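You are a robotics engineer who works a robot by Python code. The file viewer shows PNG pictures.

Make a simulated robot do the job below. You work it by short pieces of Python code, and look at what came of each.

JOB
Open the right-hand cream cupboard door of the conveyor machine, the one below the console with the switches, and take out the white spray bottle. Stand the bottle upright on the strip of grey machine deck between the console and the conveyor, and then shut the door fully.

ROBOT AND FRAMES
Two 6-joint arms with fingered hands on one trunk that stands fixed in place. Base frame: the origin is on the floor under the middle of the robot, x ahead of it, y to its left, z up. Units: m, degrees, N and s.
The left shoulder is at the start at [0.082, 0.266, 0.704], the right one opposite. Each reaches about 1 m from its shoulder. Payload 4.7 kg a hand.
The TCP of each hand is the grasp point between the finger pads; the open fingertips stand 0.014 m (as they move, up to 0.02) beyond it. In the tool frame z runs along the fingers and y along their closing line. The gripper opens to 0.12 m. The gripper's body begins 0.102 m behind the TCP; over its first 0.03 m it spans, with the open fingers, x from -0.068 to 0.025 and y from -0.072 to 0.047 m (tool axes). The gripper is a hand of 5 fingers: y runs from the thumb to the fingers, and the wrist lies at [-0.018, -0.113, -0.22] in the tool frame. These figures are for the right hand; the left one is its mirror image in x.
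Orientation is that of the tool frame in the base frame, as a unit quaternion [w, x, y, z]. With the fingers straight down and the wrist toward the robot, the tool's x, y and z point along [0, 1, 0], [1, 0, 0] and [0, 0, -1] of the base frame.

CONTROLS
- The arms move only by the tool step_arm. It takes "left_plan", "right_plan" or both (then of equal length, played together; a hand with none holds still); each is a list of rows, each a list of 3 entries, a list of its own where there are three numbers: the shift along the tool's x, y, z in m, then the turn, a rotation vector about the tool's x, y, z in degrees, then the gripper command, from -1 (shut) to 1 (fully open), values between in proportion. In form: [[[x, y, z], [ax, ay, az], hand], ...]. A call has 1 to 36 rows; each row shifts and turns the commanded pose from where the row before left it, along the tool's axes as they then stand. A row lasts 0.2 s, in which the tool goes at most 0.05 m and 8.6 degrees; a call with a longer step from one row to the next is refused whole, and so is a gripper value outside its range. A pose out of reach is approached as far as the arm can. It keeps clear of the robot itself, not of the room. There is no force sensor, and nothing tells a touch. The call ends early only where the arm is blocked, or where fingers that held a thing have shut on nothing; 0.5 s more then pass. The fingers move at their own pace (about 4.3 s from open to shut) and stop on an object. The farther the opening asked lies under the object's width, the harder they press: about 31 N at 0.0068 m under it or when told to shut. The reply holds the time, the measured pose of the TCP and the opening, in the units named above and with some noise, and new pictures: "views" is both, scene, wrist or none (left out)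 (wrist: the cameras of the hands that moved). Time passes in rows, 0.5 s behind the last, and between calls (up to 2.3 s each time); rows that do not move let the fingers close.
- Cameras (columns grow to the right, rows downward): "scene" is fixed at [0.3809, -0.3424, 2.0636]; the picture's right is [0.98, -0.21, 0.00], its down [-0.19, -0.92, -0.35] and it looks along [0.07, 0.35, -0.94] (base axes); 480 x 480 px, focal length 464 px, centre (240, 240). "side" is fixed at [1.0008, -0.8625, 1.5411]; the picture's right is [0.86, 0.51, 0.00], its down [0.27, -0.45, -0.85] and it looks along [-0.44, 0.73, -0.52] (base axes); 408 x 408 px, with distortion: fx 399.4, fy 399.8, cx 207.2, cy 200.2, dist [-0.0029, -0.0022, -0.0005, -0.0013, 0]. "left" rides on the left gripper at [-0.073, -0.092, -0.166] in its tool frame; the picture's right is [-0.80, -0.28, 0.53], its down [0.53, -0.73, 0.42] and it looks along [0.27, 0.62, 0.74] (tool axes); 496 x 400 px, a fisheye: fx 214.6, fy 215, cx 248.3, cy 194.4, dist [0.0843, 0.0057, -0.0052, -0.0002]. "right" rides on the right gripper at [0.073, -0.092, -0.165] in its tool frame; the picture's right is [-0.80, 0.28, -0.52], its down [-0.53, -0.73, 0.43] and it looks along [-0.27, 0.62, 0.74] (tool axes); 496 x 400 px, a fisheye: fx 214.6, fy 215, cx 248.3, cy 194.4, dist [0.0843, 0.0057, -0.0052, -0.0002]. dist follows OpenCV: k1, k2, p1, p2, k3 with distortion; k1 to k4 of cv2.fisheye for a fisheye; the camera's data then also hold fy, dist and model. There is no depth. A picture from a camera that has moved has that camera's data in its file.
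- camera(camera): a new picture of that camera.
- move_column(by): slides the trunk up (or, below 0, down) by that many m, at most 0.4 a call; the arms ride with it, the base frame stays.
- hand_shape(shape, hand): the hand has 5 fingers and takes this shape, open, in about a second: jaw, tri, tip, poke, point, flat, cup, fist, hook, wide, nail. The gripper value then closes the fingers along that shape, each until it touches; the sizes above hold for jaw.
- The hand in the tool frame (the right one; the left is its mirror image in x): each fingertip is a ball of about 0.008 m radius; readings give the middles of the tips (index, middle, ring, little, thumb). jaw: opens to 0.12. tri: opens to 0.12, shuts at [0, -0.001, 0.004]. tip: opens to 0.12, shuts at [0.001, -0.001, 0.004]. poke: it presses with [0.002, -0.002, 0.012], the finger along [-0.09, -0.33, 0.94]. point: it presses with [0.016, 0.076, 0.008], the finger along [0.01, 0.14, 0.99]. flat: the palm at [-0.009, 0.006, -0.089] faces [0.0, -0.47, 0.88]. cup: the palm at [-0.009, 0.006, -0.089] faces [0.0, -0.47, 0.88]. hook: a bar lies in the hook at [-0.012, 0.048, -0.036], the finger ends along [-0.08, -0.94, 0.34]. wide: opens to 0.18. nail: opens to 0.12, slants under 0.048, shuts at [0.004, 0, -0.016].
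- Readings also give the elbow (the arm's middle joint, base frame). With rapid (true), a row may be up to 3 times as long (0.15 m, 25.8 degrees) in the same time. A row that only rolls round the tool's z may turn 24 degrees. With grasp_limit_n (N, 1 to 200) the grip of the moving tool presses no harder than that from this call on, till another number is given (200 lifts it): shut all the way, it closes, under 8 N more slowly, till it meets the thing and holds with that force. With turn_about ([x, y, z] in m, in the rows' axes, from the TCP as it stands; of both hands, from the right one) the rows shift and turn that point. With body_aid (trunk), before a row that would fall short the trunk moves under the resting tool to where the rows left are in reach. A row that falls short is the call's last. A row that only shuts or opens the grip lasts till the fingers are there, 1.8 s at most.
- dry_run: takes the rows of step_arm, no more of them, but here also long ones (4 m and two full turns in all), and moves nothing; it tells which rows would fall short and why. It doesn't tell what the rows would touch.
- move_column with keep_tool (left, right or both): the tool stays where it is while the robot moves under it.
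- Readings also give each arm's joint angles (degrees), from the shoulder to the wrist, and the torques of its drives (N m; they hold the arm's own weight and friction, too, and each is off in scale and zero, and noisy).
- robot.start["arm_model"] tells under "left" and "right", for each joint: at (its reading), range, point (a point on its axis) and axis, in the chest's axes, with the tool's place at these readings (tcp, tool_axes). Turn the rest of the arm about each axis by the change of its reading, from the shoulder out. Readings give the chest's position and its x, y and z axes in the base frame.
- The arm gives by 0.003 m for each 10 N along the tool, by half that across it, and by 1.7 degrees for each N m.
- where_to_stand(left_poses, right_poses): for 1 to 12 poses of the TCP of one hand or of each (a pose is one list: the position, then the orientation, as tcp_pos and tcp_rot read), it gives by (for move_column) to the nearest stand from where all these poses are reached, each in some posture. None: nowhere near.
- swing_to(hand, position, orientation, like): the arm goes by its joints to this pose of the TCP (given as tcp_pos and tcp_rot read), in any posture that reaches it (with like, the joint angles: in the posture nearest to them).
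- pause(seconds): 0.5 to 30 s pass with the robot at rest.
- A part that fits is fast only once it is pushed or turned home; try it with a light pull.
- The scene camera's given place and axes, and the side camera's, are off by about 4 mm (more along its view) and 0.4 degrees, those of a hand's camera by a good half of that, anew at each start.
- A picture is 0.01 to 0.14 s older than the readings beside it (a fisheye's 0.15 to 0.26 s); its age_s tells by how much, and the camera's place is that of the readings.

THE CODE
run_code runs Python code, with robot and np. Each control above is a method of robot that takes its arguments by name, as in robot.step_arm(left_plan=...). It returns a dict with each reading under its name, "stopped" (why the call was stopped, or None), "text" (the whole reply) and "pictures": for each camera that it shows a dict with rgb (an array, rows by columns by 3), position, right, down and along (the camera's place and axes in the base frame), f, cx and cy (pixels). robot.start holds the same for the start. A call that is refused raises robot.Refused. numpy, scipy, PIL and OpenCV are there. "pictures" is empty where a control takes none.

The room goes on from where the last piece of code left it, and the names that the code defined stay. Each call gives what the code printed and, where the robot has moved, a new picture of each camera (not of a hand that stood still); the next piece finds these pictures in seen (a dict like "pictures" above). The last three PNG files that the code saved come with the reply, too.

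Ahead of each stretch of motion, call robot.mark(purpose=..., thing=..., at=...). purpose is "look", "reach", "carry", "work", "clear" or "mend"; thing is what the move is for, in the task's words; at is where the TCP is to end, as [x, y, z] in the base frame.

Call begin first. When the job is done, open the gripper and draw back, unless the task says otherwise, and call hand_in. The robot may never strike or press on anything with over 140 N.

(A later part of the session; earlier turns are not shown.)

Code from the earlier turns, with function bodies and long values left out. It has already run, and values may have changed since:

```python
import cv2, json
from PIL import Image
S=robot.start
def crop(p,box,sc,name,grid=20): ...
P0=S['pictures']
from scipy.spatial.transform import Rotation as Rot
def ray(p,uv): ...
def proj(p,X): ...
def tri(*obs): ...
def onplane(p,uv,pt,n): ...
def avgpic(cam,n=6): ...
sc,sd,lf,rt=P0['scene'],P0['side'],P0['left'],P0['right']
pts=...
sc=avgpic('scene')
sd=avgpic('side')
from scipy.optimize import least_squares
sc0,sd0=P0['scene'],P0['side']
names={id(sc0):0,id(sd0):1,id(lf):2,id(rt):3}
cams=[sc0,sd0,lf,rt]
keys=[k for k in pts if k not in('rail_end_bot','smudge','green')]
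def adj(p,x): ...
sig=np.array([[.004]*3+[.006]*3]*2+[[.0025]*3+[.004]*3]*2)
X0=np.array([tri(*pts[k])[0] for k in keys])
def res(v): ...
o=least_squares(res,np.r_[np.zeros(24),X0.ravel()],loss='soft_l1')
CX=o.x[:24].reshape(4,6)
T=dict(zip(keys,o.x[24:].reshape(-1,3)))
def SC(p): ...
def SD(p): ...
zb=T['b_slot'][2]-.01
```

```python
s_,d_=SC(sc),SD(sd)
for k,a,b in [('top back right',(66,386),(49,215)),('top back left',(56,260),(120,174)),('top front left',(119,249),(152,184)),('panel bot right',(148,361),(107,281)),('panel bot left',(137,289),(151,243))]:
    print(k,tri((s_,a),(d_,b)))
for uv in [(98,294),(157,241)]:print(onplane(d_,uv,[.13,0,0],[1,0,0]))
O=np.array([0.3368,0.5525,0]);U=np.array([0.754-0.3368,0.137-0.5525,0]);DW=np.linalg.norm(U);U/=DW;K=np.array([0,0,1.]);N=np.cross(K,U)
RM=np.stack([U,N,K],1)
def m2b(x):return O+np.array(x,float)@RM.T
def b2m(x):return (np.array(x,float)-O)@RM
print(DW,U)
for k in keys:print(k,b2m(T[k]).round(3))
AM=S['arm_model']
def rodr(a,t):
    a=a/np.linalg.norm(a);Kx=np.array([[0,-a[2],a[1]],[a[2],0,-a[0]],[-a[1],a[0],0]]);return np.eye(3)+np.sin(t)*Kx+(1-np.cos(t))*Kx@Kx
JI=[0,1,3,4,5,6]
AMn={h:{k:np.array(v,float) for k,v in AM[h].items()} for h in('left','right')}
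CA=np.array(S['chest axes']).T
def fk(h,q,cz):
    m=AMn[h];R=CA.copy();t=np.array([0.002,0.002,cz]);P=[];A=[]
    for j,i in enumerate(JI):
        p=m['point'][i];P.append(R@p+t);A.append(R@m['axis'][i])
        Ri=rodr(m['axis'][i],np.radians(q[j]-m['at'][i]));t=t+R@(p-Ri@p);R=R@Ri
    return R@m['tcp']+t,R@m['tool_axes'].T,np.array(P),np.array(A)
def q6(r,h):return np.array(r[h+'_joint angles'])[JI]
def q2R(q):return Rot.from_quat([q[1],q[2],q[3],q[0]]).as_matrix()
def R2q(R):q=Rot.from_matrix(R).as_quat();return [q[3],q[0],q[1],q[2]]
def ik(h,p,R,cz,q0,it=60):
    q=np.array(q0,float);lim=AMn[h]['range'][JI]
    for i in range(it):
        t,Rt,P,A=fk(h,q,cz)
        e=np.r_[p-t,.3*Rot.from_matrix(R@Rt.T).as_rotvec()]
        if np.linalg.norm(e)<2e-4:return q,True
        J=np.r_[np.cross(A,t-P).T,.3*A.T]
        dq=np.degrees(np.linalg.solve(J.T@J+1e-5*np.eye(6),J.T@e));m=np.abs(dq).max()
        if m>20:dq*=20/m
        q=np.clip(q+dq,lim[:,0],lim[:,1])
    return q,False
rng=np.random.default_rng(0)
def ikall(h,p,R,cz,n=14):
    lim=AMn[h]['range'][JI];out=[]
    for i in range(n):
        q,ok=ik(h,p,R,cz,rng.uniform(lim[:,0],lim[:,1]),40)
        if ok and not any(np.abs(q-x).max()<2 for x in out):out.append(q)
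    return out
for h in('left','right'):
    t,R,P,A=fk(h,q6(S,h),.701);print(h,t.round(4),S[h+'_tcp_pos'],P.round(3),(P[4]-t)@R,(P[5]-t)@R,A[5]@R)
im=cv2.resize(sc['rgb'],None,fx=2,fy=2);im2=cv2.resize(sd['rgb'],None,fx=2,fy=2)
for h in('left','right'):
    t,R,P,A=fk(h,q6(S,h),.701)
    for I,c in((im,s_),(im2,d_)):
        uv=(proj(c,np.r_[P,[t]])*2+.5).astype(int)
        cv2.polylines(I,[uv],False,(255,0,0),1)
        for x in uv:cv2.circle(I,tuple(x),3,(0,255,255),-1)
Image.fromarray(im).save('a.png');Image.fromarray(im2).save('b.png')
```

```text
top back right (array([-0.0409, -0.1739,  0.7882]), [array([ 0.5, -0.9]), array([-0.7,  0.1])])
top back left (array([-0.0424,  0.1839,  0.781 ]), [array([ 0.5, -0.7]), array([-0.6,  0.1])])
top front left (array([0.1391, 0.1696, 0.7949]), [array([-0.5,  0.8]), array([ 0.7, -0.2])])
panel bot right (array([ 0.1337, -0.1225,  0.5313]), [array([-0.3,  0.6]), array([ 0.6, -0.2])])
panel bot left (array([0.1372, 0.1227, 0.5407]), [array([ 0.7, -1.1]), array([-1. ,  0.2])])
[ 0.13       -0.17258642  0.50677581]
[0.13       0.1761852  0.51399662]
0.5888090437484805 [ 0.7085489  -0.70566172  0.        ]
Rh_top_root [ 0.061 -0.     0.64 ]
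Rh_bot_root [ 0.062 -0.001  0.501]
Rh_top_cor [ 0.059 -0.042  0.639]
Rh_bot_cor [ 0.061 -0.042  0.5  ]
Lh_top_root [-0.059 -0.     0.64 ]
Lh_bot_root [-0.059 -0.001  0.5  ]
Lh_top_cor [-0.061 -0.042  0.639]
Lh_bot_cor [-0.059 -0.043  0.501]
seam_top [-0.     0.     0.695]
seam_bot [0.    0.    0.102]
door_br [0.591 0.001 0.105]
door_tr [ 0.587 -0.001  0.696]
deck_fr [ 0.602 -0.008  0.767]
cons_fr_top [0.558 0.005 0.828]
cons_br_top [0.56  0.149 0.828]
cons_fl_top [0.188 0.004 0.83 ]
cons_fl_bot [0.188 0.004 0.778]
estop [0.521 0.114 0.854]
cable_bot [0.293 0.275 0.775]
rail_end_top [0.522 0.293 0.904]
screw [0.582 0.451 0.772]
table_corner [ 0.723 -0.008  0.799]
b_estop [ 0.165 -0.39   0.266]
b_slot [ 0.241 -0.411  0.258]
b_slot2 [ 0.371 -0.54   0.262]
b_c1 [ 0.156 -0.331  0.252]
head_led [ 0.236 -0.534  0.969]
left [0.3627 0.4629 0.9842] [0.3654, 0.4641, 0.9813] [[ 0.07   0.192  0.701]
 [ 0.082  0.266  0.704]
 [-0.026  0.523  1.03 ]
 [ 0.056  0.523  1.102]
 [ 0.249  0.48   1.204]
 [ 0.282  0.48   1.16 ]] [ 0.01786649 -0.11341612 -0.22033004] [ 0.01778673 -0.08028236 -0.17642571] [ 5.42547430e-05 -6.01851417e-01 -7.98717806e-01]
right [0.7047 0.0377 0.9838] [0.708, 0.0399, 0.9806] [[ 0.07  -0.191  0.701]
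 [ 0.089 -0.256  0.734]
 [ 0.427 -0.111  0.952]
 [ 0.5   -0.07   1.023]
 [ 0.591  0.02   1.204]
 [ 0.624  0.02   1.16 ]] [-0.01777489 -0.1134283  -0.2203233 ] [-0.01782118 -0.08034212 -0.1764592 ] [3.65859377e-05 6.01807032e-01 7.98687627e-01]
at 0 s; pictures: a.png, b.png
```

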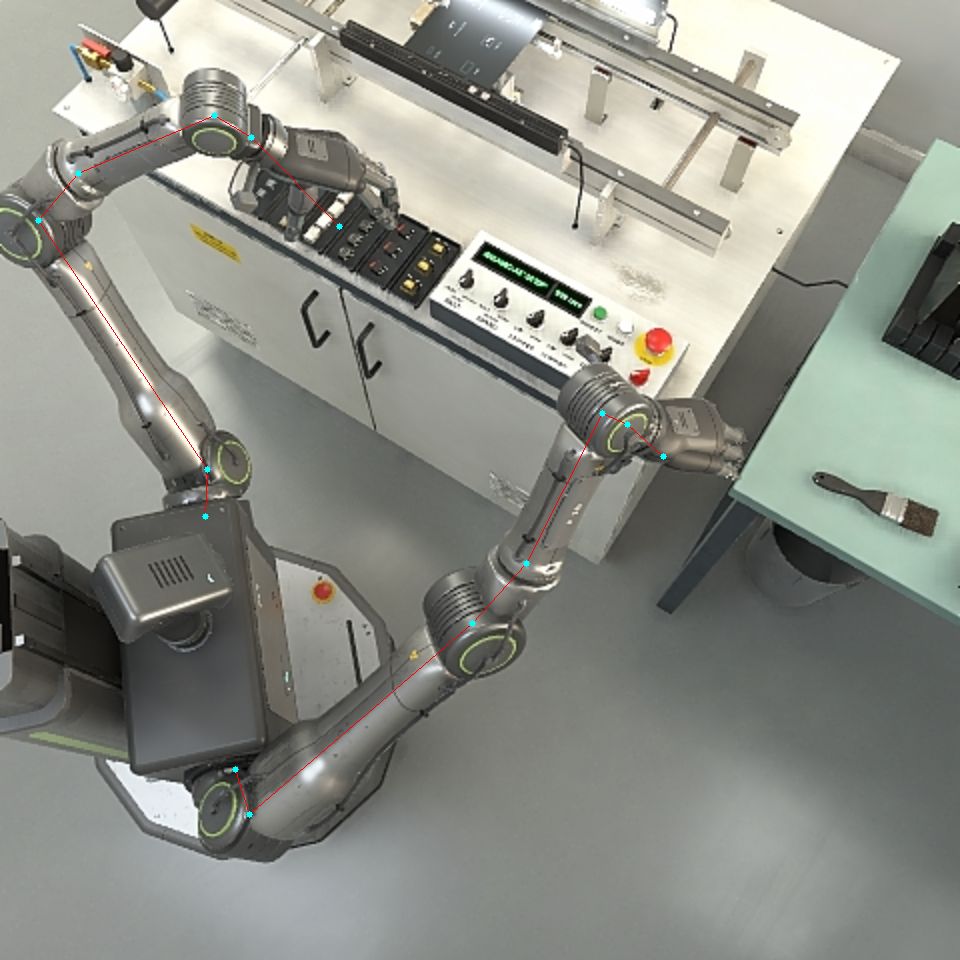

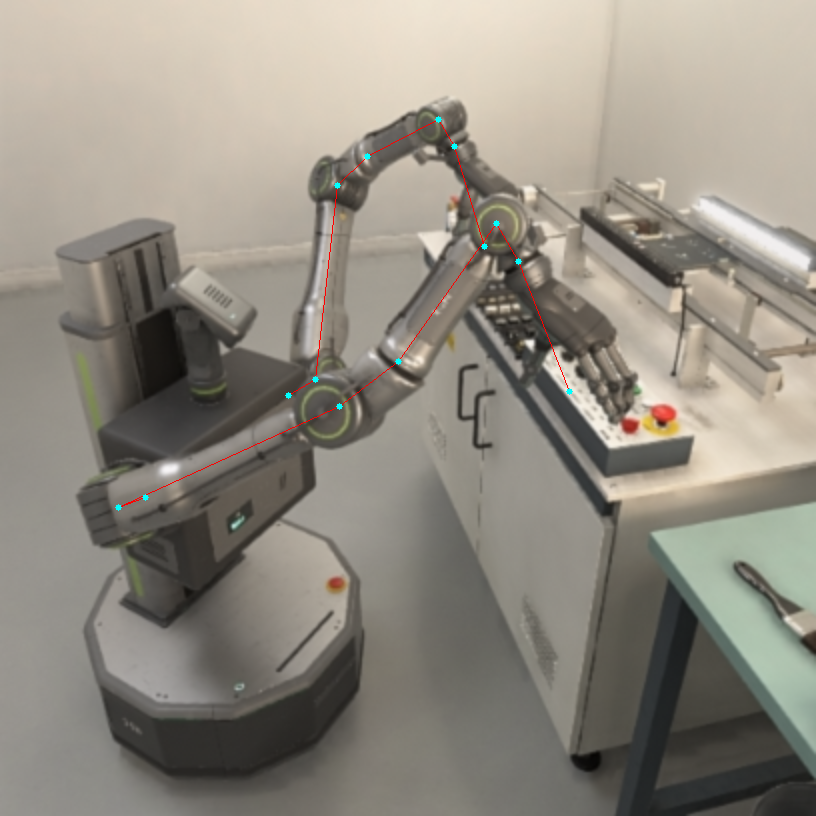

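```python
def boxd(P,lo,hi):
    lo=np.array(lo);hi=np.array(hi);d=np.maximum(lo-P,P-hi)
    return np.linalg.norm(np.maximum(d,0),axis=-1)+np.minimum(d.max(-1),0)
HING=np.array([0.589,0.008,0])
def Rz(a):return Rot.from_euler('z',a,degrees=True).as_matrix()
def doorpt(x,a):return HING+(np.array(x,float)-HING)@Rz(a).T
def handsph(h,op):
    o=op/2+.008;L=[]
    L+=[(-.018,-.08,-.176,.04),(-.018,-.055,-.143,.038)]
    for x in(-.04,0.0):L+=[(x,-.035,-.125,.028),(x,-.01,-.105,.027),(x,.015,-.085,.024)]
    for x,dz in((.007,0),(-.013,0),(-.033,-.005),(-.053,-.022)):
        L+=[(x,o,.004+dz,.009),(x,.028+.8*(o-.008),-.018+dz*.7,.011),(x,.036+.5*(o-.008),-.048+dz*.3,.013)]
    L+=[(0,-o,.003,.01),(0,-.025-.7*(o-.008),-.025,.013),(0,-.035-.4*(o-.008),-.055,.016),(0,-.042,-.09,.022)]
    L+=[(.068,-.097,-.172,.022)]
    L=np.array(L)
    if h=='left':L[:,0]*=-1
    return L
def armsph(h,q,cz,op):
    t,R,P,A=fk(h,q,cz);C=[];r=[];nm=[]
    def add(p,rr,n):C.append(p);r.append(rr);nm.append(n)
    for s in(-1,1):add(P[1]+s*.025*A[1],.056,'sh')
    for s in np.linspace(.2,.85,7):add(P[1]+s*(P[2]-P[1]),.056 if s<.4 else .043,'up')
    for s in(-1,1):add(P[2]+s*.025*A[2],.058,'el')
    for s in np.linspace(0,.8,6):add(P[3]+s*(P[4]-P[3]),.05 if s<.1 else .043,'fore')
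    for s in(-1,1):add(P[4]+s*.02*A[4],.048,'wr')
    H=handsph(h,op)
    return np.r_[C,H[:,:3]@R.T+t],np.r_[r,H[:,3]],np.array(nm+['hand']*(len(H)-1)+['cam'])
ENV={'leftcab':([-.6,0,.1],[0,.85,.77]),'top':([-.6,.012,.69],[.6,.85,.775]),'deck':([-.6,-.008,.762],[.602,.85,.775]),'floor':([0,.02,.1],[.6,.85,.13]),'rwall':([.57,.02,.1],[.6,.85,.77]),
'console':([.188,.004,.77],[.56,.149,.86]),'trays':([-.22,.01,.77],[.18,.15,.80]),'rail':([-.55,.285,.77],[.525,.6,.93]),'lhandle':([-.066,-.048,.495],[-.054,0,.645]),'table':([.72,-.01,0],[2,.8,.8])}
def clear(h,q,cz,a,op=.04,skiphand=False,full=False):
    C,r,nm=armsph(h,q,cz,op);M=b2m(C);D={}
    for k,(lo,hi) in ENV.items():D[k]=boxd(M,lo,hi)-r
    Md=doorpt(M,-a);D['door']=boxd(Md,[0,0,.1],[.59,.02,.697])-r
    D['handle']=boxd(Md,[.054,-.048,.495],[.066,0,.645])-r
    if skiphand:
        for k in('door','handle','lhandle','leftcab'):D[k]=D[k]+(nm=='hand')*(.03 if k!='handle' else 1)
    d=boxd(C,[-.05,-.18,cz-.2],[.14,.18,cz+.09])-r;d[:4]=1;D['trunk']=d
    d=boxd(C,[0,-.07,cz],[.16,.07,cz+.34])-r;D['head']=d
    D['column']=boxd(C,[-.2,-.13,.2],[-.04,.13,cz+.3])-r
    D['base']=np.maximum(np.hypot(C[:,0],C[:,1])-.3,C[:,2]-.27)-r
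    if full:return {k:(round(v.min(),3),nm[v.argmin()]) for k,v in D.items() if v.min()<.06}
    k=min(D,key=lambda k:D[k].min());return round(D[k].min(),3),k,str(nm[D[k].argmin()])
def toolR(h,yaw,pitch=0,roll=0):
    # yaw: tool z from N, CCW; pitch: fingers down; index up
    zh=RM@Rz(yaw)@np.array([0,1.,0]);p=np.radians(pitch)
    z=zh*np.cos(p)-K*np.sin(p);x=(K*np.cos(p)+zh*np.sin(p))*(1 if h=='right' else -1)
    return np.stack([x,np.cross(z,x),z],1)@Rz(roll)
HB=np.array([.0605,-.042,.575])
import time;t0=time.time()
for cz in(.70,.85,1.0):
  for yaw,pitch in((0,0),(25,0),(45,0),(25,30),(45,30)):
    for q in ikall('right',m2b(HB),toolR('right',yaw,pitch),cz,8):
        out=[];qq=q
        for a in(0,16,32):
            qq,ok=ik('right',m2b(doorpt(HB,a)),toolR('right',yaw+a,pitch),cz,qq)
            out.append(clear('right',qq,cz,a,.01,True) if ok else None)
        print(cz,yaw,pitch,q.round(),qq.round(),[o if o is None else (float(o[0]),)+o[1:] for o in out])
print(time.time()-t0)
```

```text
0.9105925559997559
at 0 s; pictures: none, as the robot has not moved
```

```python
for h in('left','right'):print(h,[q.round() for q in ikall(h,np.array(S[h+'_tcp_pos']),q2R(S[h+'_tcp_rot']),.701,30)])
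def fmt(o):return None if o is None else f'{o[0]:.3f}{o[1]}/{o[2]}'
for h in('right','left'):
 for cz in(.55,.70,.85,1.0,1.15):
  for yaw,pitch in((-45,0),(-25,0),(0,0),(25,0),(-45,40),(-25,40),(0,40),(25,40),(45,40)):
    for q in ikall(h,m2b(HB),toolR(h,yaw,pitch),cz,16):
        out=[];qq=q
        for a in(0,16,32):
            qq,ok=ik(h,m2b(doorpt(HB,a)),toolR(h,yaw+a,pitch),cz,qq)
            out.append(clear(h,qq,cz,a,.01,True) if ok else None)
        print(h,cz,yaw,pitch,q.round(),qq.round(),[fmt(o) for o in out])
```

```text
left [array([  31.,  144.,   94.,  -40.,   81., -169.]), array([ 31., 144.,  94., 140., -81.,  11.])]
right [array([ 123.,    7.,   31.,   13., -113.,   26.])]
left 0.7 25 0 [ 12.  -4. 139.  69.  98. -61.] [  0. -23. 124.  17. 107. -14.] ['-0.036base/el', None, None]
left 0.7 25 0 [  12.   -4.  139. -111.  -98.  119.] [  -0.  -23.  124. -163. -107.  166.] ['-0.036base/el', None, None]
left 0.85 -45 0 [-40.  20. 142. 120.  43. -15.] [-66. -23. 124. -37.  61. 113.] ['0.051door/hand', None, None]
left 0.85 -45 0 [-40.  20. 142. -60. -43. 165.] [ -66.  -23.  131. -164.  -43.  172.] ['0.051door/hand', None, None]
left 0.85 -25 0 [-32.  -0. 142. -70. -52. 153.] [ -56.  -23.  120. -164.  -68.  172.] ['0.035trunk/up', None, None]
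left 0.85 -25 0 [-32.  -0. 142. 110.  52. -27.] [-66. -23. 120. -27.  64. 102.] ['0.035trunk/up', None, None]
left 0.85 0 0 [-18. -12. 134.  88.  70. -28.] [-66. -23. 116. -13.  66.  87.] ['-0.030column/el', None, None]
left 0.85 0 0 [-18. -12. 134. -92. -70. 152.] [ -29.  -23.  113. -154.  -93.  172.] ['-0.030column/el', None, None]
left 0.85 25 0 [ -3.  -8. 122.  75. 100. -30.] [ -8. -23. 109.  36. 115.  -8.] ['0.019trunk/up', None, None]
left 0.85 25 0 [  -3.   -8.  122. -105. -100.  150.] [  -8.  -23.  109. -144. -115.  172.] ['0.019trunk/up', None, None]
left 1.0 -45 0 [-38.  11. 115.  84.  32.  22.] [-66. -23. 106.  -2.  51.  73.] ['0.051door/hand', None, None]
left 1.0 -45 0 [ -38.   11.  115.  -96.  -32. -158.] [ -66.  -23.  112. -164.  -42. -105.] ['0.051door/hand', None, None]
left 1.0 -25 0 [-33.  -2. 115.  86.  47.   8.] [-54. -23. 101.  20.  65.  49.] ['0.028column/el', None, None]
left 1.0 0 0 [-21.  -9. 110.  82.  73.   1.] [-26. -23.  94.  48. 102.  23.] ['-0.016column/el', None, None]
left 1.0 25 0 [ -7.  -6.  99.  83. 104.  -3.] [ -4. -23.  83.  65. 115.  11.] ['0.024trunk/up', None, None]
left 1.0 -45 40 [-34.  19. 139. 153.  66. -62.] [-66. -23. 125. 122. -31. -82.] ['0.045door/hand', None, None]
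left 1.0 -45 40 [-34.  19. 139. -27. -66. 118.] [-66. -23. 125. -58.  31.  98.] ['0.045door/hand', None, None]
left 1.0 -25 40 [-26.   4. 138. -44. -80. 118.] [ -66.  -23.  120. -164.  -39.  172.] ['0.051door/hand', None, None]
left 1.0 -25 40 [-26.   4. 138. 136.  80. -62.] [-66. -23. 121. -37.  33.  79.] ['0.051door/hand', None, None]
left 1.0 0 40 [-14.  -3. 131. 117.  99. -54.] [-66. -23. 117.  -7.  36.  51.] ['0.033trunk/up', None, None]
left 1.0 0 40 [-14.  -3. 131. -63. -99. 126.] [ -38.  -23.  115. -139.  -69.  172.] ['0.033trunk/up', None, None]
left 1.15 -45 0 [ -29.    8.   84. -128.  -42. -123.] [ -36.  -23.   71. -143.  -78. -128.] ['0.051door/hand', '-0.066column/el', None]
left 1.15 -45 0 [-29.   8.  84.  52.  42.  56.] [-36. -23.  71.  37.  78.  52.] ['0.051door/hand', '-0.066column/el', None]
left 1.15 -25 0 [-25.   0.  84.  68.  55.  37.] [-24. -23.  65.  55.  97.  44.] ['0.041trunk/up', '-0.092column/el', None]
left 1.15 -25 0 [ -25.    0.   84. -112.  -55. -143.] [ -24.  -23.   65. -125.  -97. -136.] ['0.041trunk/up', '-0.092column/el', None]
left 1.15 0 0 [-14.  -5.  78.  80.  80.  27.] [ -7. -23.  55.  82. 115.  44.] ['0.027column/el', '-0.028trunk/up', None]
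left 1.15 0 0 [ -14.   -5.   78. -100.  -80. -153.] [  -7.  -23.   55.  -98. -115. -136.] ['0.027column/el', '-0.028trunk/up', None]
left 1.15 25 0 [ -0.  -3.  65.  94. 107.  26.] [ 11. -21.  43. 122. 115.  63.] ['0.034trunk/up', None, None]
left 1.15 25 0 [  -0.   -3.   65.  -86. -107. -154.] [  11.  -21.   43.  -58. -115. -117.] ['0.034trunk/up', None, None]
left 1.15 -45 40 [-33.  11. 113. -41. -43. 130.] [ -55.  -23.  107. -127.  -33.  172.] ['0.045door/hand', '-0.119column/el', None]
left 1.15 -25 40 [-27.   1. 113. -53. -60. 138.] [ -43.  -23.  103. -115.  -59.  172.] ['0.044trunk/up', None, None]
left 1.15 -25 40 [-27.   1. 113. 127.  60. -42.] [-43. -23. 103.  64.  58.  -7.] ['0.044trunk/up', None, None]
left 1.15 0 40 [-17.  -3. 107. 119.  85. -30.] [-23. -23.  97.  84.  98.  -2.] ['0.030column/el', None, None]
left 1.15 0 40 [-17.  -3. 107. -61. -85. 150.] [ -22.  -23.   96.  -95. -100.  172.] ['0.030column/el', None, None]
left 1.15 25 40 [  -5.   -0.   97.  -58. -111.  164.] [  -6.  -23.   87.  -72. -115.  172.] ['0.043trunk/up', None, None]
left 1.15 25 40 [ -5.  -0.  97. 122. 111. -16.] [ -7. -23.  90. 110. 115.  14.] ['0.043trunk/up', None, None]
at 0 s; pictures: none, as the robot has not moved
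```

```python
h='left'
for cz in(.8,.9,1.0,1.1):
  for roll in(180,0):
   for yaw in((0,-15,-30,-45) if roll else (-60,-75)):
    for pitch in(0,25,45):
      for q in ikall(h,m2b(HB),toolR(h,yaw,pitch,roll),cz,12):
        out=[];qq=q
        for a in(0,8,16,24,32):
            qq,ok=ik(h,m2b(doorpt(HB,a)),toolR(h,yaw+a,pitch,roll),cz,qq)
            out.append(clear(h,qq,cz,a,.01,True) if ok else None)
        if all(out[:4]):print(cz,roll,yaw,pitch,q.round(),qq.round(),[fmt(o) for o in out[::2]],fmt(out[3]))
```

```text
0.9 180 -45 0 [-46.  62. 116.   8.  39. -54.] [-66. -23. 139. -76.  59. -26.] ['0.043lhandle/hand', '0.051door/hand', None] 0.028trunk/up
1.0 180 -30 0 [-41.  40. 110.  -7.  32. -51.] [-66. -23. 119. -60.  51. -50.] ['0.053door/hand', '0.048trunk/up', None] -0.046column/fore
1.0 180 -30 25 [-43.  54. 122. -43.  10.   9.] [-66. -23. 136. -99.  50.  -2.] ['0.053door/hand', '0.053door/hand', None] -0.038column/up
1.0 180 -30 25 [ -43.   53.  122.  137.  -10. -171.] [ -66.  -23.  137.   78.  -50. -172.] ['0.053door/hand', '0.053door/hand', None] -0.038column/up
1.0 180 -45 0 [-38.  46. 102. -15.  47. -40.] [-66. -23. 122. -64.  50. -40.] ['0.043lhandle/hand', '0.051door/hand', None] 0.023column/el
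1.0 180 -45 25 [-41.  60. 114. -32.  28.  -3.] [ -66.  -23.  139. -105.   50.   11.] ['0.034lhandle/hand', '0.051door/hand', None] 0.035trunk/up
1.0 0 -75 0 [-40.  31. 108.  40.  23.  80.] [-66. -23. 111. -22.  42.  97.] ['0.034door/hand', '0.008column/el', None] -0.086column/fore
1.1 180 -15 0 [-36.  23.  97.  -6.  31. -63.] [-58. -23.  98. -26.  47. -86.] ['0.056door/hand', '-0.018column/el', None] -0.082column/fore
1.1 180 -15 45 [-36.  41. 119.  54. -24. -80.] [ -66.  -23.  131.   48.  -35. -139.] ['0.042door/hand', '0.042door/hand', None] -0.063column/up
1.1 180 -15 45 [ -36.   41.  119. -126.   24.  100.] [ -66.  -23.  131. -132.   35.   41.] ['0.043door/hand', '0.042door/hand', None] -0.063column/up
1.1 180 -30 0 [-34.  30.  91. -17.  44. -49.] [-58. -23. 100. -38.  47. -71.] ['0.053door/hand', '0.044trunk/up', None] -0.042column/el
1.1 180 -30 0 [-34.  30.  91. 163. -44. 131.] [-58. -23. 100. 142. -47. 109.] ['0.053door/hand', '0.044trunk/up', None] -0.042column/el
1.1 180 -30 25 [-37.  39. 107. -51.  23.   5.] [-66. -23. 120. -87.  34. -12.] ['0.053door/hand', '0.053door/hand', None] -0.028column/el
1.1 180 -30 45 [-34.  48. 113. -90.  28.  64.] [ -63.  -23.  132. -132.   41.   45.] ['0.048door/hand', '0.048door/hand', None] -0.021column/el
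1.1 180 -30 45 [ -34.   48.  113.   90.  -28. -116.] [ -63.  -23.  132.   48.  -41. -135.] ['0.048door/hand', '0.048door/hand', None] -0.021column/el
1.1 180 -45 0 [-30.  36.  83. -25.  59. -40.] [-56. -18. 103. -47.  49. -59.] ['0.043lhandle/hand', '0.051door/hand', '-0.063column/fore'] 0.014column/el
1.1 180 -45 0 [-30.  36.  83. 155. -59. 140.] [-56. -18. 103. 132. -49. 121.] ['0.043lhandle/hand', '0.051door/hand', '-0.063column/fore'] 0.014column/el
1.1 180 -45 25 [-34.  45. 100. -47.  40.  -1.] [-62. -23. 122. -93.  38.  -2.] ['0.034lhandle/hand', '0.051door/hand', '-0.083column/fore'] 0.028column/el
1.1 180 -45 45 [-31.  52. 107. -73.  41.  42.] [ -58.  -21.  134. -131.   48.   49.] ['0.011leftcab/wr', '0.051door/hand', '-0.065column/up'] 0.046trunk/up
1.1 180 -45 45 [ -31.   52.  107.  107.  -41. -138.] [ -58.  -21.  134.   49.  -48. -131.] ['0.011leftcab/wr', '0.051door/hand', '-0.065column/up'] 0.046trunk/up
1.1 0 -75 0 [-33.  24.  88.  18.  34.  98.] [-53. -23.  91.   4.  51.  75.] ['0.034door/hand', '0.015column/el', None] -0.070column/el
1.1 0 -75 25 [-38.  29. 107. 103.   7.   3.] [-66. -23. 111. -19.  21.  79.] ['0.026lhandle/hand', '0.001column/el', None] -0.084column/fore
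at 0 s; pictures: none, as the robot has not moved
```

```python
for cz in(.8,.9,1.0,1.1):
  for pitch in(0,25,45):
    for yaw in(-15,-30,-45,-60):
      for q in ikall(h,m2b(doorpt(HB,32)),toolR(h,yaw+32,pitch,180),cz,12):
        if q[4]>0:print(cz,pitch,yaw,q.round(),fmt(clear(h,q,cz,32,.01,True)))
print('place')
for cz in(.9,1.1,1.3):
 for roll in(0,180):
  for pitch in(0,30):
    for fy in(-50,-25,0):
      yaw=fy+(-37 if roll==0 else 37)
      for q in ikall(h,m2b([.22,.21,.90]),toolR(h,yaw,pitch,roll),cz,10):
        if q[4]>0:print(cz,roll,pitch,fy,q.round(),fmt(clear(h,q,cz,32,.06)))
```

```text
1.0 0 -60 [-62. -12. 123. -66.  51. -32.] -0.017column/up
1.0 25 -60 [ -63.  -13.  140. -106.   49.   22.] -0.021column/up
1.1 0 -45 [-56. -18. 103. -47.  49. -59.] -0.063column/fore
1.1 0 -60 [-53.  -8. 104. -54.  52. -48.] -0.025column/el
1.1 25 -45 [-62. -23. 122. -93.  38.  -2.] -0.083column/fore
1.1 25 -60 [-57. -10. 123. -95.  43.   6.] -0.015column/el
1.1 45 -45 [ -58.  -21.  134. -131.   48.   49.] -0.065column/up
1.1 45 -60 [ -53.   -8.  134. -127.   54.   51.] -0.026column/el
place
0.9 0 0 -50 [-38. 127. 111. 123.  48.  85.] 0.013rail/hand
0.9 0 0 -50 [ -7.  93. 113. 157.  18.  25.] 0.013rail/hand
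0.9 0 0 0 [ 25.  48. 131. 161.  95. -44.] -0.054lhandle/el
0.9 0 30 -25 [  23.   83.  124. -142.   80.  -48.] -0.001trays/el
0.9 180 0 0 [ 38.  34. 124. 151.  94. 123.] -0.032console/cam
0.9 180 30 -25 [  38.   68.  123. -142.   90.  156.] -0.059trays/el
1.1 0 0 -25 [ -2.  48. 117. 158.  42. -23.] 0.016trays/wr
1.1 0 0 0 [  7.  30. 119. 140.  68. -34.] -0.016console/hand
1.1 0 30 -50 [  -1.   73.  111. -138.   34.  -75.] 0.013rail/hand
1.1 180 0 -25 [  7.  37. 123. 163.  53. 139.] 0.005console/cam
1.1 180 0 0 [ 18.  21. 115. 136.  69. 137.] -0.032console/cam
1.1 180 30 -50 [   6.   70.  117. -132.   42.  137.] 0.042console/hand
1.3 0 0 -50 [ -1.  40.  77. -11.  18. 140.] 0.013rail/hand
1.3 0 0 -25 [ -4.  30.  90. 111.  19.  10.] 0.014trays/wr
1.3 0 0 0 [  1.  18.  92. 111.  46.  -4.] -0.016console/hand
1.3 0 30 -50 [  -2.   48.   94. -135.   24. -106.] 0.013rail/hand
1.3 0 30 0 [  5.  24. 106. 150.  71. -52.] 0.036console/hand
1.3 180 0 -50 [ -5.  35.  94. -42.   4. -13.] 0.010trays/cam
1.3 180 0 -25 [ -0.  22.  99. 129.  24. 161.] 0.005console/cam
1.3 180 0 0 [  9.  12.  91. 111.  49. 167.] -0.032console/cam
at 0 s; pictures: none, as the robot has not moved
```

```python
for B in([.15,.12,.25],[.3,.12,.25],[.15,.12,.52],[.3,.12,.52]):
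 for roll in(0,180):
  res_=[]
  for cz in(.7,.85,1.0):
   for pitch in(0,30):
    for fy in(-60,-40,-20,0):
      yaw=fy+(-37 if roll==0 else 37)
      for q in ikall(h,m2b(B),toolR(h,yaw,pitch,roll),cz,8):
        if q[4]>0:res_.append((clear(h,q,cz,32,.1),cz,pitch,fy,q.round()))
  res_.sort(key=lambda x:-x[0][0])
  print(B,roll)
  for r in res_[:6]:print('   ',fmt(r[0]),*r[1:])
```

```text
[0.15, 0.12, 0.25] 0
    0.044leftcab/hand 0.85 30 0 [ -9.  13.  88. 126.  46. -28.]
    0.040base/fore 0.85 0 0 [-4. 11. 62. 69. 48. 45.]
    0.029base/el 0.7 30 0 [-10.  20. 114. 145.  65. -48.]
    0.028leftcab/hand 0.7 30 -20 [-16.  32. 114. 161.  46. -53.]
    0.028leftcab/hand 0.85 30 -20 [-13.  22.  87. 137.  24. -36.]
    0.028leftcab/hand 1.0 30 -20 [ 0. 17. 43. 55. 23. 46.]
[0.15, 0.12, 0.25] 180
    0.067leftcab/wr 0.85 30 -20 [-10.  18.  93. 153.  25. 160.]
    0.052door/el 1.0 30 -20 [  -1.   14.   55.   62.   15. -110.]
    0.040base/fore 0.85 0 -20 [  -8.   12.   72.   52.   31. -126.]
    0.038leftcab/wr 0.7 0 -40 [ -18.   27.  102.   70.    8. -134.]
    0.019base/el 0.7 30 0 [ -3.  17. 115. 149.  64. 160.]
    -0.002leftcab/wr 1.0 30 -40 [ -2.  20.  51. -21.  19. -32.]
[0.3, 0.12, 0.25] 0
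    0.035door/sh 0.7 0 -40 [-4. 21. 87. 44.  7. 68.]
    0.028door/el 0.85 0 -40 [ 6. 16. 47.  9. 36. 99.]
    0.014door/fore 0.85 30 -20 [ -0.  10.  81. 132.  30. -43.]
    0.009leftcab/fore 0.85 0 -60 [ 16.  22.  24. -18.  57. 123.]
    0.007door/el 1.0 30 -40 [17. 15. 20.  6. 28. 83.]
    0.000base/el 0.7 30 -20 [ -1.  14. 108. 154.  51. -67.]
[0.3, 0.12, 0.25] 180
    0.053leftcab/fore 0.85 30 -60 [   1.   22.   80. -104.   26.   49.]
    0.034floor/cam 0.7 0 -60 [ -5.  23.  94. -61.  15.  -6.]
    0.034floor/cam 0.85 0 -60 [  2.  17.  60. -25.  36. -52.]
    0.033door/sh 0.7 30 -60 [  -0.   31.  105. -131.   37.   91.]
    0.024door/el 1.0 30 -60 [ 14.  17.  33. -46.  34. -21.]
    0.013door/fore 0.85 0 -40 [  1.   9.  65.  13.  24. -92.]
[0.15, 0.12, 0.52] 0
    0.055leftcab/hand 0.85 0 0 [-13.  20. 118. 121.  52. -18.]
    0.052door/fore 1.0 0 0 [-12.  13.  92.  93.  43.  14.]
    0.035door/sh 0.7 0 0 [ -5.  33. 137. 141.  76. -35.]
    0.027top/cam 0.85 30 0 [ -5.  29. 131. 155.  85. -55.]
    0.027top/cam 1.0 30 0 [-11.  18. 110. 142.  60. -45.]
    0.022leftcab/hand 0.7 0 -20 [-16.  54. 135. 151.  57. -14.]
[0.15, 0.12, 0.52] 180
    0.045top/hand 0.85 30 0 [  3.  25. 129. 158.  85. 154.]
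    0.045top/hand 1.0 30 0 [ -4.  16. 110. 147.  59. 162.]
    0.036lhandle/wr 0.85 0 -40 [-19.  37. 121. 147.  20. 158.]
    0.034door/sh 0.7 0 -20 [ -2.  38. 141. 158.  67. 140.]
    0.030door/wr 0.7 0 0 [  8.  20. 136. 137.  77. 129.]
    0.025lhandle/wr 1.0 0 -40 [ -17.   25.   97.   42.   10. -107.]
[0.3, 0.12, 0.52] 0
    0.056lhandle/fore 0.85 0 -40 [ -5.  28. 107. 159.  16. -42.]
    0.051leftcab/wr 1.0 0 -40 [-3. 20. 81. 25. 12. 85.]
    0.041door/fore 0.85 0 -20 [ -4.  15. 111. 133.  34. -32.]
    0.031door/sh 0.7 0 -20 [  5.  24. 130. 154.  58. -49.]
    0.022top/cam 0.85 30 -20 [  4.  20. 123. 163.  71. -72.]
    0.022top/cam 1.0 30 -20 [ -2.  13. 103. 152.  46. -64.]
[0.3, 0.12, 0.52] 180
    0.063leftcab/wr 1.0 0 -60 [ -5.  22.  88. -49.  18. -20.]
    0.025door/fore 1.0 0 -40 [  -4.   11.   92.   77.    5. -156.]
    0.004lhandle/fore 0.7 0 -60 [   2.   47.  128. -158.   31.  119.]
    0.004door/fore 1.0 30 -20 [  3.   9. 104. 158.  47. 142.]
    -0.000lhandle/el 0.7 30 -40 [  21.   43.  133. -157.   82.  142.]
    -0.001top/wr 1.0 30 -60 [  -1.   29.  100. -128.   35.   84.]
at 0 s; pictures: none, as the robot has not moved
```

```python
LIM=AMn['left']['range'][JI]
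def marg(q):return min((q-LIM[:,0]).min(),(LIM[:,1]-q).min())
for hz in(.55,.59):
 for cz in(1.0,1.05,1.1,1.15):
  for pitch in(30,40):
    for y0,y1 in((-20,-45),(-25,-55)):
      H_=np.array([.0605,-.042,hz])
      q,ok=ik(h,m2b(H_),toolR(h,y0,pitch,180),cz,[-36,41,119,60,-24,-80]);q0=q;last=None
      for a in range(0,34):
        q,ok=ik(h,m2b(doorpt(H_,a)),toolR(h,a+y0+(y1-y0)*min(a/22,1),pitch,180),cz,q)
        c=clear(h,q,cz,a,.01,True)
        if not ok or c[0]<.025 or marg(q)<3:break
        last=(a,q.round(),fmt(c))
      print(hz,cz,pitch,y0,y1,q0.round(),last)
```

```text
0.55 1.0 30 -20 -45 [-42.  47. 125.  56.  -9. -89.] (25, array([ -58.,   -1.,  139.,   63.,  -36., -136.]), '0.026trunk/up')
0.55 1.0 30 -25 -55 [ -42.   50.  123.   91.  -10. -123.] (28, array([ -58.,   -2.,  139.,   67.,  -42., -142.]), '0.025trunk/up')
0.55 1.0 40 -20 -45 [-40.  53. 127.  49. -17. -69.] (17, array([-49.,  26., 141.,  46., -33., -91.]), '0.052door/hand')
0.55 1.0 40 -25 -55 [-40.  56. 125.  69. -16. -89.] (21, array([ -49.,   25.,  141.,   59.,  -39., -107.]), '0.047door/hand')
0.55 1.05 30 -20 -45 [ -39.   40.  117.   86.  -12. -125.] (24, array([ -55.,    1.,  130.,   72.,  -32., -145.]), '0.033trunk/up')
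0.55 1.05 30 -25 -55 [ -39.   42.  115.  105.  -15. -143.] (27, array([ -55.,    1.,  130.,   75.,  -39., -150.]), '0.032trunk/up')
0.55 1.05 40 -20 -45 [-38.  45. 120.  65. -19. -93.] (25, array([ -53.,    1.,  136.,   53.,  -41., -120.]), '0.033trunk/up')
0.55 1.05 40 -25 -55 [ -37.   47.  118.   81.  -20. -109.] (28, array([ -53.,   -0.,  136.,   57.,  -46., -127.]), '0.028column/el')
0.55 1.1 30 -20 -45 [ -37.   34.  109.  104.  -16. -148.] (24, array([ -52.,    1.,  121.,   82.,  -30., -157.]), '0.031column/el')
0.55 1.1 30 -25 -55 [ -36.   36.  107.  113.  -20. -157.] (27, array([ -53.,    0.,  121.,   82.,  -37., -161.]), '0.030column/el')
0.55 1.1 40 -20 -45 [ -35.   38.  112.   78.  -21. -112.] (25, array([ -51.,    0.,  127.,   60.,  -37., -129.]), '0.028column/el')
0.55 1.1 40 -25 -55 [ -35.   40.  110.   90.  -24. -124.] (27, array([ -51.,    2.,  127.,   64.,  -42., -135.]), '0.036trunk/up')
0.55 1.15 30 -20 -45 [ -34.   30.  100.  117.  -20. -166.] (22, array([ -48.,    5.,  111.,   94.,  -29., -169.]), '0.045trunk/up')
0.55 1.15 30 -25 -55 [ -33.   32.   98.  120.  -25. -170.] None
0.55 1.15 40 -20 -45 [ -33.   33.  103.   89.  -22. -129.] (24, array([ -48.,    2.,  117.,   69.,  -33., -139.]), '0.037trunk/up')
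0.55 1.15 40 -25 -55 [ -32.   35.  102.   97.  -26. -138.] (27, array([ -48.,    2.,  117.,   70.,  -39., -144.]), '0.035trunk/up')
0.59 1.0 30 -20 -45 [-44.  54. 130.  20.  -9. -48.] (13, array([-51.,  33., 141.,  44., -20., -90.]), '0.052door/hand')
0.59 1.0 30 -25 -55 [-44.  57. 128.  60.  -5. -87.] (17, array([ -52.,   33.,  141.,   66.,  -23., -115.]), '0.051door/hand')
0.59 1.0 40 -20 -45 [-43.  61. 132.  29. -15. -43.] (9, array([-47.,  48., 141.,  32., -24., -58.]), '0.052door/hand')
0.59 1.0 40 -25 -55 [-43.  64. 130.  50. -11. -64.] (12, array([-48.,  49., 141.,  50., -23., -78.]), '0.052door/hand')
0.59 1.05 30 -20 -45 [-41.  45. 123.  64. -10. -98.] (25, array([ -57.,   -2.,  137.,   65.,  -35., -138.]), '0.026trunk/up')
0.59 1.05 30 -25 -55 [ -41.   48.  121.   95.  -11. -128.] (27, array([ -57.,    2.,  137.,   69.,  -40., -142.]), '0.035trunk/up')
0.59 1.05 40 -20 -45 [-40.  51. 126.  52. -17. -74.] (20, array([ -50.,   18.,  141.,   49.,  -37., -101.]), '0.051door/hand')
0.59 1.05 40 -25 -55 [-40.  54. 124.  72. -17. -94.] (23, array([ -50.,   19.,  140.,   58.,  -42., -112.]), '0.047door/hand')
0.59 1.1 30 -20 -45 [ -39.   38.  116.   90.  -13. -130.] (24, array([ -54.,    1.,  128.,   74.,  -32., -147.]), '0.033trunk/up')
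0.59 1.1 30 -25 -55 [ -38.   41.  113.  106.  -16. -146.] (27, array([ -55.,    1.,  128.,   76.,  -38., -153.]), '0.032trunk/up')
0.59 1.1 40 -20 -45 [-37.  43. 118.  68. -19. -97.] (25, array([ -53.,    1.,  134.,   54.,  -40., -122.]), '0.032trunk/up')
0.59 1.1 40 -25 -55 [ -37.   46.  116.   83.  -21. -112.] (28, array([ -53.,   -0.,  134.,   58.,  -46., -129.]), '0.026column/el')
0.59 1.15 30 -20 -45 [ -36.   33.  107.  107.  -16. -152.] (24, array([ -52.,    1.,  119.,   84.,  -30., -160.]), '0.030column/el')
0.59 1.15 30 -25 -55 [ -36.   35.  105.  115.  -21. -160.] (27, array([ -52.,    0.,  119.,   84.,  -37., -163.]), '0.029column/el')
0.59 1.15 40 -20 -45 [ -35.   37.  110.   80.  -21. -115.] (25, array([ -51.,    0.,  125.,   61.,  -36., -131.]), '0.027column/el')
0.59 1.15 40 -25 -55 [ -34.   39.  109.   91.  -24. -127.] (27, array([ -50.,    2.,  125.,   65.,  -42., -137.]), '0.036trunk/up')
at 0 s; pictures: none, as the robot has not moved
```

```python
from scipy.spatial.transform import Slerp
from scipy.interpolate import CubicSpline,PchipInterpolator
PIT=35;HB=np.array([.0605,-.042,.57])
def hpose(a,rel,back=-.004):
    R=toolR(h,a+rel,PIT,180);zh=RM@Rz(a+rel)@np.array([0,1.,0])
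    return m2b(doorpt(HB,a))-zh*back,R
def lin(A,B,n=20):
    s=Slerp([0,1],Rot.from_matrix([A[1],B[1]]))
    return [(A[0]+(B[0]-A[0])*t,s(t).as_matrix()) for t in np.linspace(0,1,n)]
def check(path,q,cz,a,op,skip=False,every=4):
    worst=None
    for i,(p,R) in enumerate(path):
        q,ok=ik(h,p,R,cz,q);aa=a[i] if np.ndim(a) else a
        c=clear(h,q,cz,aa,op,skip)
        if i%every==0 or i==len(path)-1 or not ok:print(i,ok,b2m(p).round(3),q.round(),fmt(c))
        if worst is None or c[0]<worst[0]:worst=c
    print('worst',fmt(worst));return q
cz=1.10
G=hpose(0,-18);PRE=(G[0]-.07*G[1][:,2],G[1])
qpre,ok=ik(h,*PRE,cz,[-40,40,115,80,-20,-120]);print(qpre,ok)
qs=q6(S,'left')
path=[fk(h,qs+(qpre-qs)*t,cz)[:2] for t in np.linspace(0,1,41)]
q=check(path,qs,cz,0,.06)
q=check(lin(PRE,G,6),q,cz,0,.05,every=1);print(clear(h,q,cz,0,.05,full=True))
As=np.linspace(0,25,11)
q=check([hpose(a,-18-32*a/25) for a in As],q,cz,As,.01,True,2)
E=hpose(25,-50);E1=hpose(25,-56,.035);E2=(m2b([.0,-.29,.57]),toolR(h,-25,PIT,180));E3=(m2b([.02,-.16,.55]),toolR(h,-20,30,180))
q=check(lin(E,E1,4)+lin(E1,E2,6)+lin(E2,E3,6),q,cz,25,.035,every=1)
```

```text
[-45.52666195  38.81069755 124.5393207   62.34806628 -13.46350248
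 -99.44793549] True
0 True [ 0.082 -0.045  1.383] [ 32. 144.  93. 140. -81.  11.] 0.116column/sh
4 True [0.095 0.039 1.291] [ 24. 134.  96. 133. -74.  -0.] 0.114column/sh
8 True [0.103 0.1   1.184] [ 16. 123. 100. 125. -67. -11.] 0.111column/sh
12 True [0.106 0.136 1.069] [  9. 112. 103. 117. -61. -22.] 0.108column/sh
16 True [0.106 0.145 0.954] [-16. 118. 105. 131. -36. -48.] 0.088console/hand
19 False [0.103 0.137 0.874] [-36. 126. 106. 164. -19. -94.] 0.036console/hand
20 False [0.102 0.131 0.848] [ -43.  130.  105.  164.  -19. -120.] 0.016trays/hand
21 False [0.1   0.124 0.824] [ -49.  134.  102.  164.  -23. -141.] -0.012trays/hand
22 False [0.099 0.116 0.801] [ -55.  136.   99.  164.  -28. -152.] -0.026trays/hand
23 False [0.097 0.108 0.779] [ -60.  138.   96.  164.  -33. -160.] -0.028top/hand
24 False [0.096 0.098 0.758] [ -64.  139.   93.  164.  -37. -167.] -0.043top/hand
25 False [0.094 0.088 0.738] [ -66.  140.   92.  164.  -38. -172.] -0.047top/hand
26 False [0.092 0.077 0.72 ] [ -66.  140.   95.  164.  -33. -172.] -0.051leftcab/hand
27 False [0.09  0.065 0.703] [ -66.  141.   98.  164.  -27. -172.] -0.053top/hand
28 False [0.088 0.053 0.687] [ -66.  141.  101.  164.  -21. -172.] -0.050top/hand
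29 False [0.086 0.041 0.673] [ -66.  141.  104.  164.  -15. -172.] -0.053top/hand
30 False [0.083 0.028 0.66 ] [ -66.  141.  108.  164.   -8. -172.] -0.054top/hand
31 False [0.081 0.015 0.649] [ -66.  137.  113.  164.   -3. -172.] -0.044top/hand
32 False [0.078 0.002 0.639] [ -62.  117.  121.  164.   -3. -172.] -0.055leftcab/hand
36 True [ 0.064 -0.047  0.614] [-38.  49. 121.  70. -20. -88.] 0.015handle/hand
40 True [ 0.044 -0.093  0.61 ] [-46.  39. 125.  62. -13. -99.] 0.035handle/hand
worst -0.055leftcab/hand
0 True [ 0.044 -0.093  0.61 ] [-46.  39. 125.  62. -13. -99.] 0.032handle/hand
1 True [ 0.048 -0.082  0.602] [ -44.   39.  123.   65.  -14. -102.] 0.024handle/hand
2 True [ 0.051 -0.071  0.594] [ -42.   38.  121.   67.  -14. -104.] 0.018handle/hand
3 True [ 0.055 -0.06   0.586] [ -40.   38.  119.   70.  -15. -106.] 0.017handle/hand
4 True [ 0.058 -0.049  0.578] [ -39.   38.  117.   72.  -15. -109.] 0.016handle/hand
5 True [ 0.062 -0.038  0.57 ] [ -37.   38.  114.   75.  -16. -112.] 0.013handle/hand
worst 0.013handle/hand
{'leftcab': (np.float64(0.03), np.str_('hand')), 'lhandle': (np.float64(0.046), np.str_('hand')), 'door': (np.float64(0.016), np.str_('hand')), 'handle': (np.float64(0.013), np.str_('hand'))}
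0 True [ 0.062 -0.038  0.57 ] [ -37.   38.  114.   75.  -16. -112.] 0.046door/hand
2 True [ 0.068 -0.084  0.57 ] [ -40.   33.  118.   72.  -18. -115.] 0.048door/hand
4 True [ 0.079 -0.129  0.57 ] [ -43.   27.  121.   71.  -21. -119.] 0.050door/hand
6 True [ 0.093 -0.173  0.57 ] [ -46.   20.  124.   70.  -25. -125.] 0.049door/hand
8 True [ 0.111 -0.216  0.57 ] [ -49.   12.  126.   69.  -30. -132.] 0.048door/hand
10 True [ 0.133 -0.257  0.57 ] [ -52.    3.  127.   68.  -36. -139.] 0.040trunk/up
worst 0.040trunk/up
0 True [ 0.133 -0.257  0.57 ] [ -52.    3.  127.   68.  -36. -139.] -0.005handle/hand
1 True [ 0.126 -0.268  0.57 ] [ -53.    4.  127.   72.  -37. -143.] 0.005handle/hand
2 True [ 0.12  -0.279  0.57 ] [ -54.    5.  127.   75.  -38. -146.] 0.008handle/hand
3 True [ 0.113 -0.291  0.57 ] [ -56.    6.  127.   78.  -39. -150.] 0.016handle/hand
4 True [ 0.113 -0.291  0.57 ] [ -56.    6.  127.   78.  -39. -150.] 0.016handle/hand
5 True [ 0.09  -0.291  0.57 ] [ -57.    9.  126.   83.  -37. -153.] 0.011handle/hand
6 True [ 0.068 -0.29   0.57 ] [ -59.   11.  125.   89.  -34. -157.] 0.020door/hand
7 True [ 0.045 -0.29   0.57 ] [ -61.   14.  124.   96.  -32. -162.] 0.033door/hand
8 True [ 0.023 -0.29   0.57 ] [ -63.   16.  122.  104.  -30. -168.] 0.028door/hand
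9 False [ 0.   -0.29  0.57] [ -64.   19.  121.  112.  -29. -172.] 0.037door/hand
10 False [ 0.   -0.29  0.57] [ -64.   19.  121.  112.  -29. -172.] 0.037door/hand
11 False [ 0.004 -0.264  0.566] [ -61.   20.  120.  113.  -26. -172.] 0.017door/hand
12 False [ 0.008 -0.238  0.562] [ -59.   22.  119.  114.  -24. -172.] 0.002door/hand
13 False [ 0.012 -0.212  0.558] [ -56.   23.  117.  116.  -22. -172.] -0.010door/hand
14 False [ 0.016 -0.186  0.554] [ -53.   25.  116.  118.  -20. -172.] -0.008door/hand
15 False [ 0.02 -0.16  0.55] [ -50.   26.  114.  120.  -19. -172.] -0.001door/hand
worst -0.010door/hand
at 0 s; pictures: none, as the robot has not moved
```

```python
EXTRA={}   # further boxes, machine frame
HELD=None  # spheres in tool frame
def dvec(q,cz,a,op):
    C,r,nm=armsph('left',q,cz,op)
    if HELD is not None:
        t,R=fk('left',q,cz)[:2];C=np.r_[C,HELD[:,:3]@R.T+t];r=np.r_[r,HELD[:,3]];nm=np.r_[nm,['held']*len(HELD)]
    M=b2m(C);E={**ENV,**EXTRA}
    lo=np.array([v[0] for v in E.values()])[:,None];hi=np.array([v[1] for v in E.values()])[:,None]
    D=list(boxd(M[None],lo,hi));Md=doorpt(M,-a)
    D+=[boxd(Md,[0,0,.1],[.59,.02,.697]),boxd(Md,[.054,-.048,.495],[.066,0,.645])]
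    d=boxd(C,[-.05,-.18,cz-.2],[.14,.18,cz+.09]);d[:4]=1
    D+=[d,boxd(C,[0,-.07,cz],[.16,.07,cz+.34]),boxd(C,[-.2,-.13,.2],[-.04,.13,cz+.3]),np.maximum(np.hypot(C[:,0],C[:,1])-.3,C[:,2]-.27)]
    return np.array(D)-r,list(E)+['door','handle','trunk','head','column','base'],nm
def cl(q,cz,a,op):
    D,ks,nm=dvec(q,cz,a,op);i,j=np.unravel_index(D.argmin(),D.shape);return f'{D[i,j]:.3f} {ks[i]}/{nm[j]}'
from scipy.special import comb
def optpath(qa,qb,cz,a,op,margin=.04,nc=3,ns=25,init=None,wc=1.,wcol=60,sgn=-1):
    ts=np.linspace(0,1,ns);n=nc+1
    Bz=lambda ts:np.array([comb(n,k)*ts**k*(1-ts)**(n-k) for k in range(n+1)]).T
    B=Bz(ts)
    da=np.minimum(dvec(qa,cz,a,op)[0].min(0),margin);db=np.minimum(dvec(qb,cz,a,op)[0].min(0),margin)
    pa=fk('left',qa,cz)[0];pb=fk('left',qb,cz)[0]
    def f(x):
        Q=B@np.r_[[qa],x.reshape(-1,6),[qb]];r=[]
        F=[fk('left',q,cz) for q in Q];Pp=np.array([k[0] for k in F])
        for q,p in zip(Q[1:-1],Pp[1:-1]):
            m=np.minimum(margin,np.minimum(da+.25*np.linalg.norm(p-pa),db+.25*np.linalg.norm(p-pb)))
            r.append(wcol*np.maximum(0,m-dvec(q,cz,a,op)[0].min(0)))
        r+=[np.radians(np.diff(Q,axis=0)).ravel()*1.0,wc*8*np.diff(Pp,axis=0).ravel(),
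            .2*np.maximum(0,LIM[:,0]+4-Q).ravel(),.2*np.maximum(0,Q-LIM[:,1]+4).ravel(),.05*np.maximum(0,16-sgn*Q[:,4])*abs(sgn)]
        return np.concatenate(r)
    x0=np.array([qa+(qb-qa)*k/n for k in range(1,n)]) if init is None else np.array(init,float)
    o=least_squares(f,x0.ravel(),max_nfev=40,x_scale=10,diff_step=None)
    return Bz(np.linspace(0,1,101))@np.r_[[qa],o.x.reshape(-1,6),[qb]]
def show(Q,cz,a,op,ev=10):
    for q in Q[::ev]:print(b2m(fk('left',q,cz)[0]).round(3),q.round(),cl(q,cz,a,op))
PIT=40
G=hpose(0,-18,-.002);PRE=(G[0]-.07*G[1][:,2],G[1])
qpre,ok=ik(h,*PRE,cz,qpre)
t0=time.time()
Q1=optpath(qs,qpre,cz,0,.08,.05,init=[[0,130,120,130,-60,-10],[-30,100,140,100,-40,-40],[-50,60,138,70,-25,-70]])
show(Q1,cz,0,.08);print(time.time()-t0)
qE,ok=ik(h,*hpose(25,-50,-.002),cz,qpre);print(qE,ok)
for yaw,pit,pos in((-10,35,[.07,-.09,.55]),(0,35,[.08,-.09,.55]),(-20,35,[.06,-.11,.55])):
    qI,ok=ik(h,m2b(pos),toolR(h,yaw,pit,180),cz,qpre);print(qI.round(),ok,cl(qI,cz,25,.035))
Q2=optpath(qE,qI,cz,25,.035,.02,init=[[-60,5,134,70,-45,-140],[-64,30,125,90,-45,-140],[-55,45,120,80,-30,-110]])
show(Q2,cz,25,.035)
```

```text
[ 0.082 -0.045  1.383] [ 32. 144.  93. 140. -81.  11.] 0.116 column/sh
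[ 0.085 -0.046  1.292] [ 27. 141. 104. 138. -80.   4.] 0.115 column/sh
[ 0.085 -0.047  1.208] [ 23. 137. 114. 135. -78.  -5.] 0.113 column/sh
[ 0.084 -0.049  1.127] [ 18. 131. 122. 130. -73. -13.] 0.111 column/sh
[ 0.082 -0.053  1.044] [ 11. 125. 129. 123. -68. -22.] 0.109 column/sh
[ 0.079 -0.062  0.959] [  1. 117. 135. 115. -62. -30.] 0.102 console/hand
[ 0.074 -0.077  0.875] [-10. 108. 138. 104. -55. -38.] 0.072 console/hand
[ 0.068 -0.096  0.795] [-22.  97. 139.  93. -48. -47.] 0.055 deck/hand
[ 0.059 -0.109  0.722] [-33.  84. 137.  79. -40. -56.] 0.065 deck/hand
[ 0.049 -0.108  0.661] [-41.  66. 133.  66. -30. -68.] 0.050 handle/hand
[ 0.045 -0.091  0.615] [-45.  43. 127.  53. -17. -83.] 0.040 handle/hand
4.4405810832977295
[ -50.76812962    4.66607774  129.93514791   60.12082603  -39.97869511
 -126.73907077] True
[-40.  24. 118.  49. -16. -96.] True 0.027 door/hand
[-39.  17. 120.  18. -19. -68.] True 0.004 door/hand
[ -42.   29.  116.   83.  -19. -130.] True 0.021 door/hand
[ 0.132 -0.259  0.57 ] [ -51.    5.  130.   60.  -40. -127.] -0.003 handle/hand
[ 0.125 -0.285  0.569] [ -52.    7.  131.   60.  -48. -133.] 0.010 handle/hand
[ 0.092 -0.293  0.564] [ -54.   13.  131.   62.  -48. -138.] 0.020 handle/hand
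[ 0.051 -0.287  0.56 ] [ -56.   20.  130.   64.  -45. -141.] 0.019 door/hand
[ 0.014 -0.269  0.557] [ -57.   27.  128.   67.  -40. -143.] 0.022 door/hand
[-0.015 -0.243  0.556] [ -57.   33.  126.   71.  -35. -143.] 0.021 door/hand
[-0.03  -0.212  0.554] [ -56.   38.  123.   74.  -31. -141.] 0.023 door/hand
[-0.029 -0.182  0.55 ] [ -54.   39.  121.   78.  -27. -138.] 0.020 door/hand
[-0.012 -0.154  0.547] [ -50.   38.  119.   81.  -25. -135.] 0.027 door/hand
[ 0.02  -0.131  0.546] [ -46.   35.  117.   82.  -22. -132.] 0.027 door/hand
[ 0.06 -0.11  0.55] [ -42.   29.  116.   83.  -19. -130.] 0.021 door/hand
at 0 s; pictures: none, as the robot has not moved
```

```python
ST=dict(S)
def upd(r):
    ST.update(r);p,R=cur()
    print('t',r['t'],'stopped',r['stopped'],'tcp(m)',b2m(p).round(4),'q',q6(ST,'left'),'open',ST['left_opening'],'cz',ST['chest position'][2],'tq',ST['left_joint torques']);return r
def cur():return np.array(ST['left_tcp_pos']),q2R(ST['left_tcp_rot'])
def CZ():return ST['chest position'][2]
def Q2path(Q,cz,start,end):
    F=[fk('left',q,cz)[:2] for q in Q];out=[]
    e0=start[0]-F[0][0];e1=end[0]-F[-1][0]
    r0=Rot.from_matrix(start[1]@F[0][1].T).as_rotvec();r1=Rot.from_matrix(end[1]@F[-1][1].T).as_rotvec()
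    for t,(p,R) in zip(np.linspace(0,1,len(F)),F):
        out.append((p+e0*(1-t)+e1*t,(Rot.from_rotvec(r0*(1-t)+r1*t)*Rot.from_matrix(R)).as_matrix()))
    return out
def gv(op):return float(np.clip(op/.06-1,-1,1))
def mkrows(path,g,v=.04,w=6.5,ease=(2,2),g0=None):
    Pp=np.array([p for p,R in path]);Rs=Rot.from_matrix([R for p,R in path])
    ds=np.maximum(np.linalg.norm(np.diff(Pp,axis=0),axis=1)/v,np.degrees((Rs[:-1].inv()*Rs[1:]).magnitude())/w)+1e-9
    s=np.r_[0,np.cumsum(ds)];n=1
    while True:
        i=np.arange(n);wt=np.minimum(1,np.minimum((i+1)/(ease[0]+1),(n-i)/(ease[1]+1)))
        if wt.sum()>=s[-1]:break
        n+=1
    si=np.minimum(np.r_[0,np.cumsum(wt)]/wt.sum()*s[-1],s[-1])
    Pi=np.stack([np.interp(si,s,Pp[:,k]) for k in range(3)],1);Ri=Slerp(s,Rs)(si)
    return [[Ri[i].inv().apply(Pi[i+1]-Pi[i]).tolist(),np.degrees((Ri[i].inv()*Ri[i+1]).as_rotvec()).tolist(),float(g if g0 is None else g0+(g-g0)*min(1,(i+1)/(.8*n)))] for i in range(n)]
def go(rows,**k):
    for i in range(0,len(rows),36):
        r=upd(robot.step_arm(left_plan=rows[i:i+36],**k))
        if r['stopped']:print(r['text']);break
    return r
robot.mark(purpose='reach',thing='handle of the right-hand cupboard door',at=G[0].tolist())
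r=upd(robot.move_column(by=0.4))
rows=mkrows(Q2path(Q1,CZ(),cur(),PRE),gv(.05),g0=1)
print(len(rows));print(robot.dry_run(left_plan=rows)['text'])
```

```text
t 5.3 stopped None tcp(m) [ 0.0838 -0.0417  1.3801] q [ 31.9 144.   93.5 140.3 -81.   11.1] open 0.1195 cz 1.1004 tq [2.01, 12.41, -1.37, -8.97, -0.09, 1.32, -0.03]
27
every row is in reach
left fingertips at the last pose, as now bent (base frame): [[0.331, 0.394, 0.609], [0.344, 0.401, 0.624], [0.352, 0.404, 0.642], [0.346, 0.403, 0.67], [0.272, 0.518, 0.615]]
at 5 s; pictures: scene, right, left, side
```

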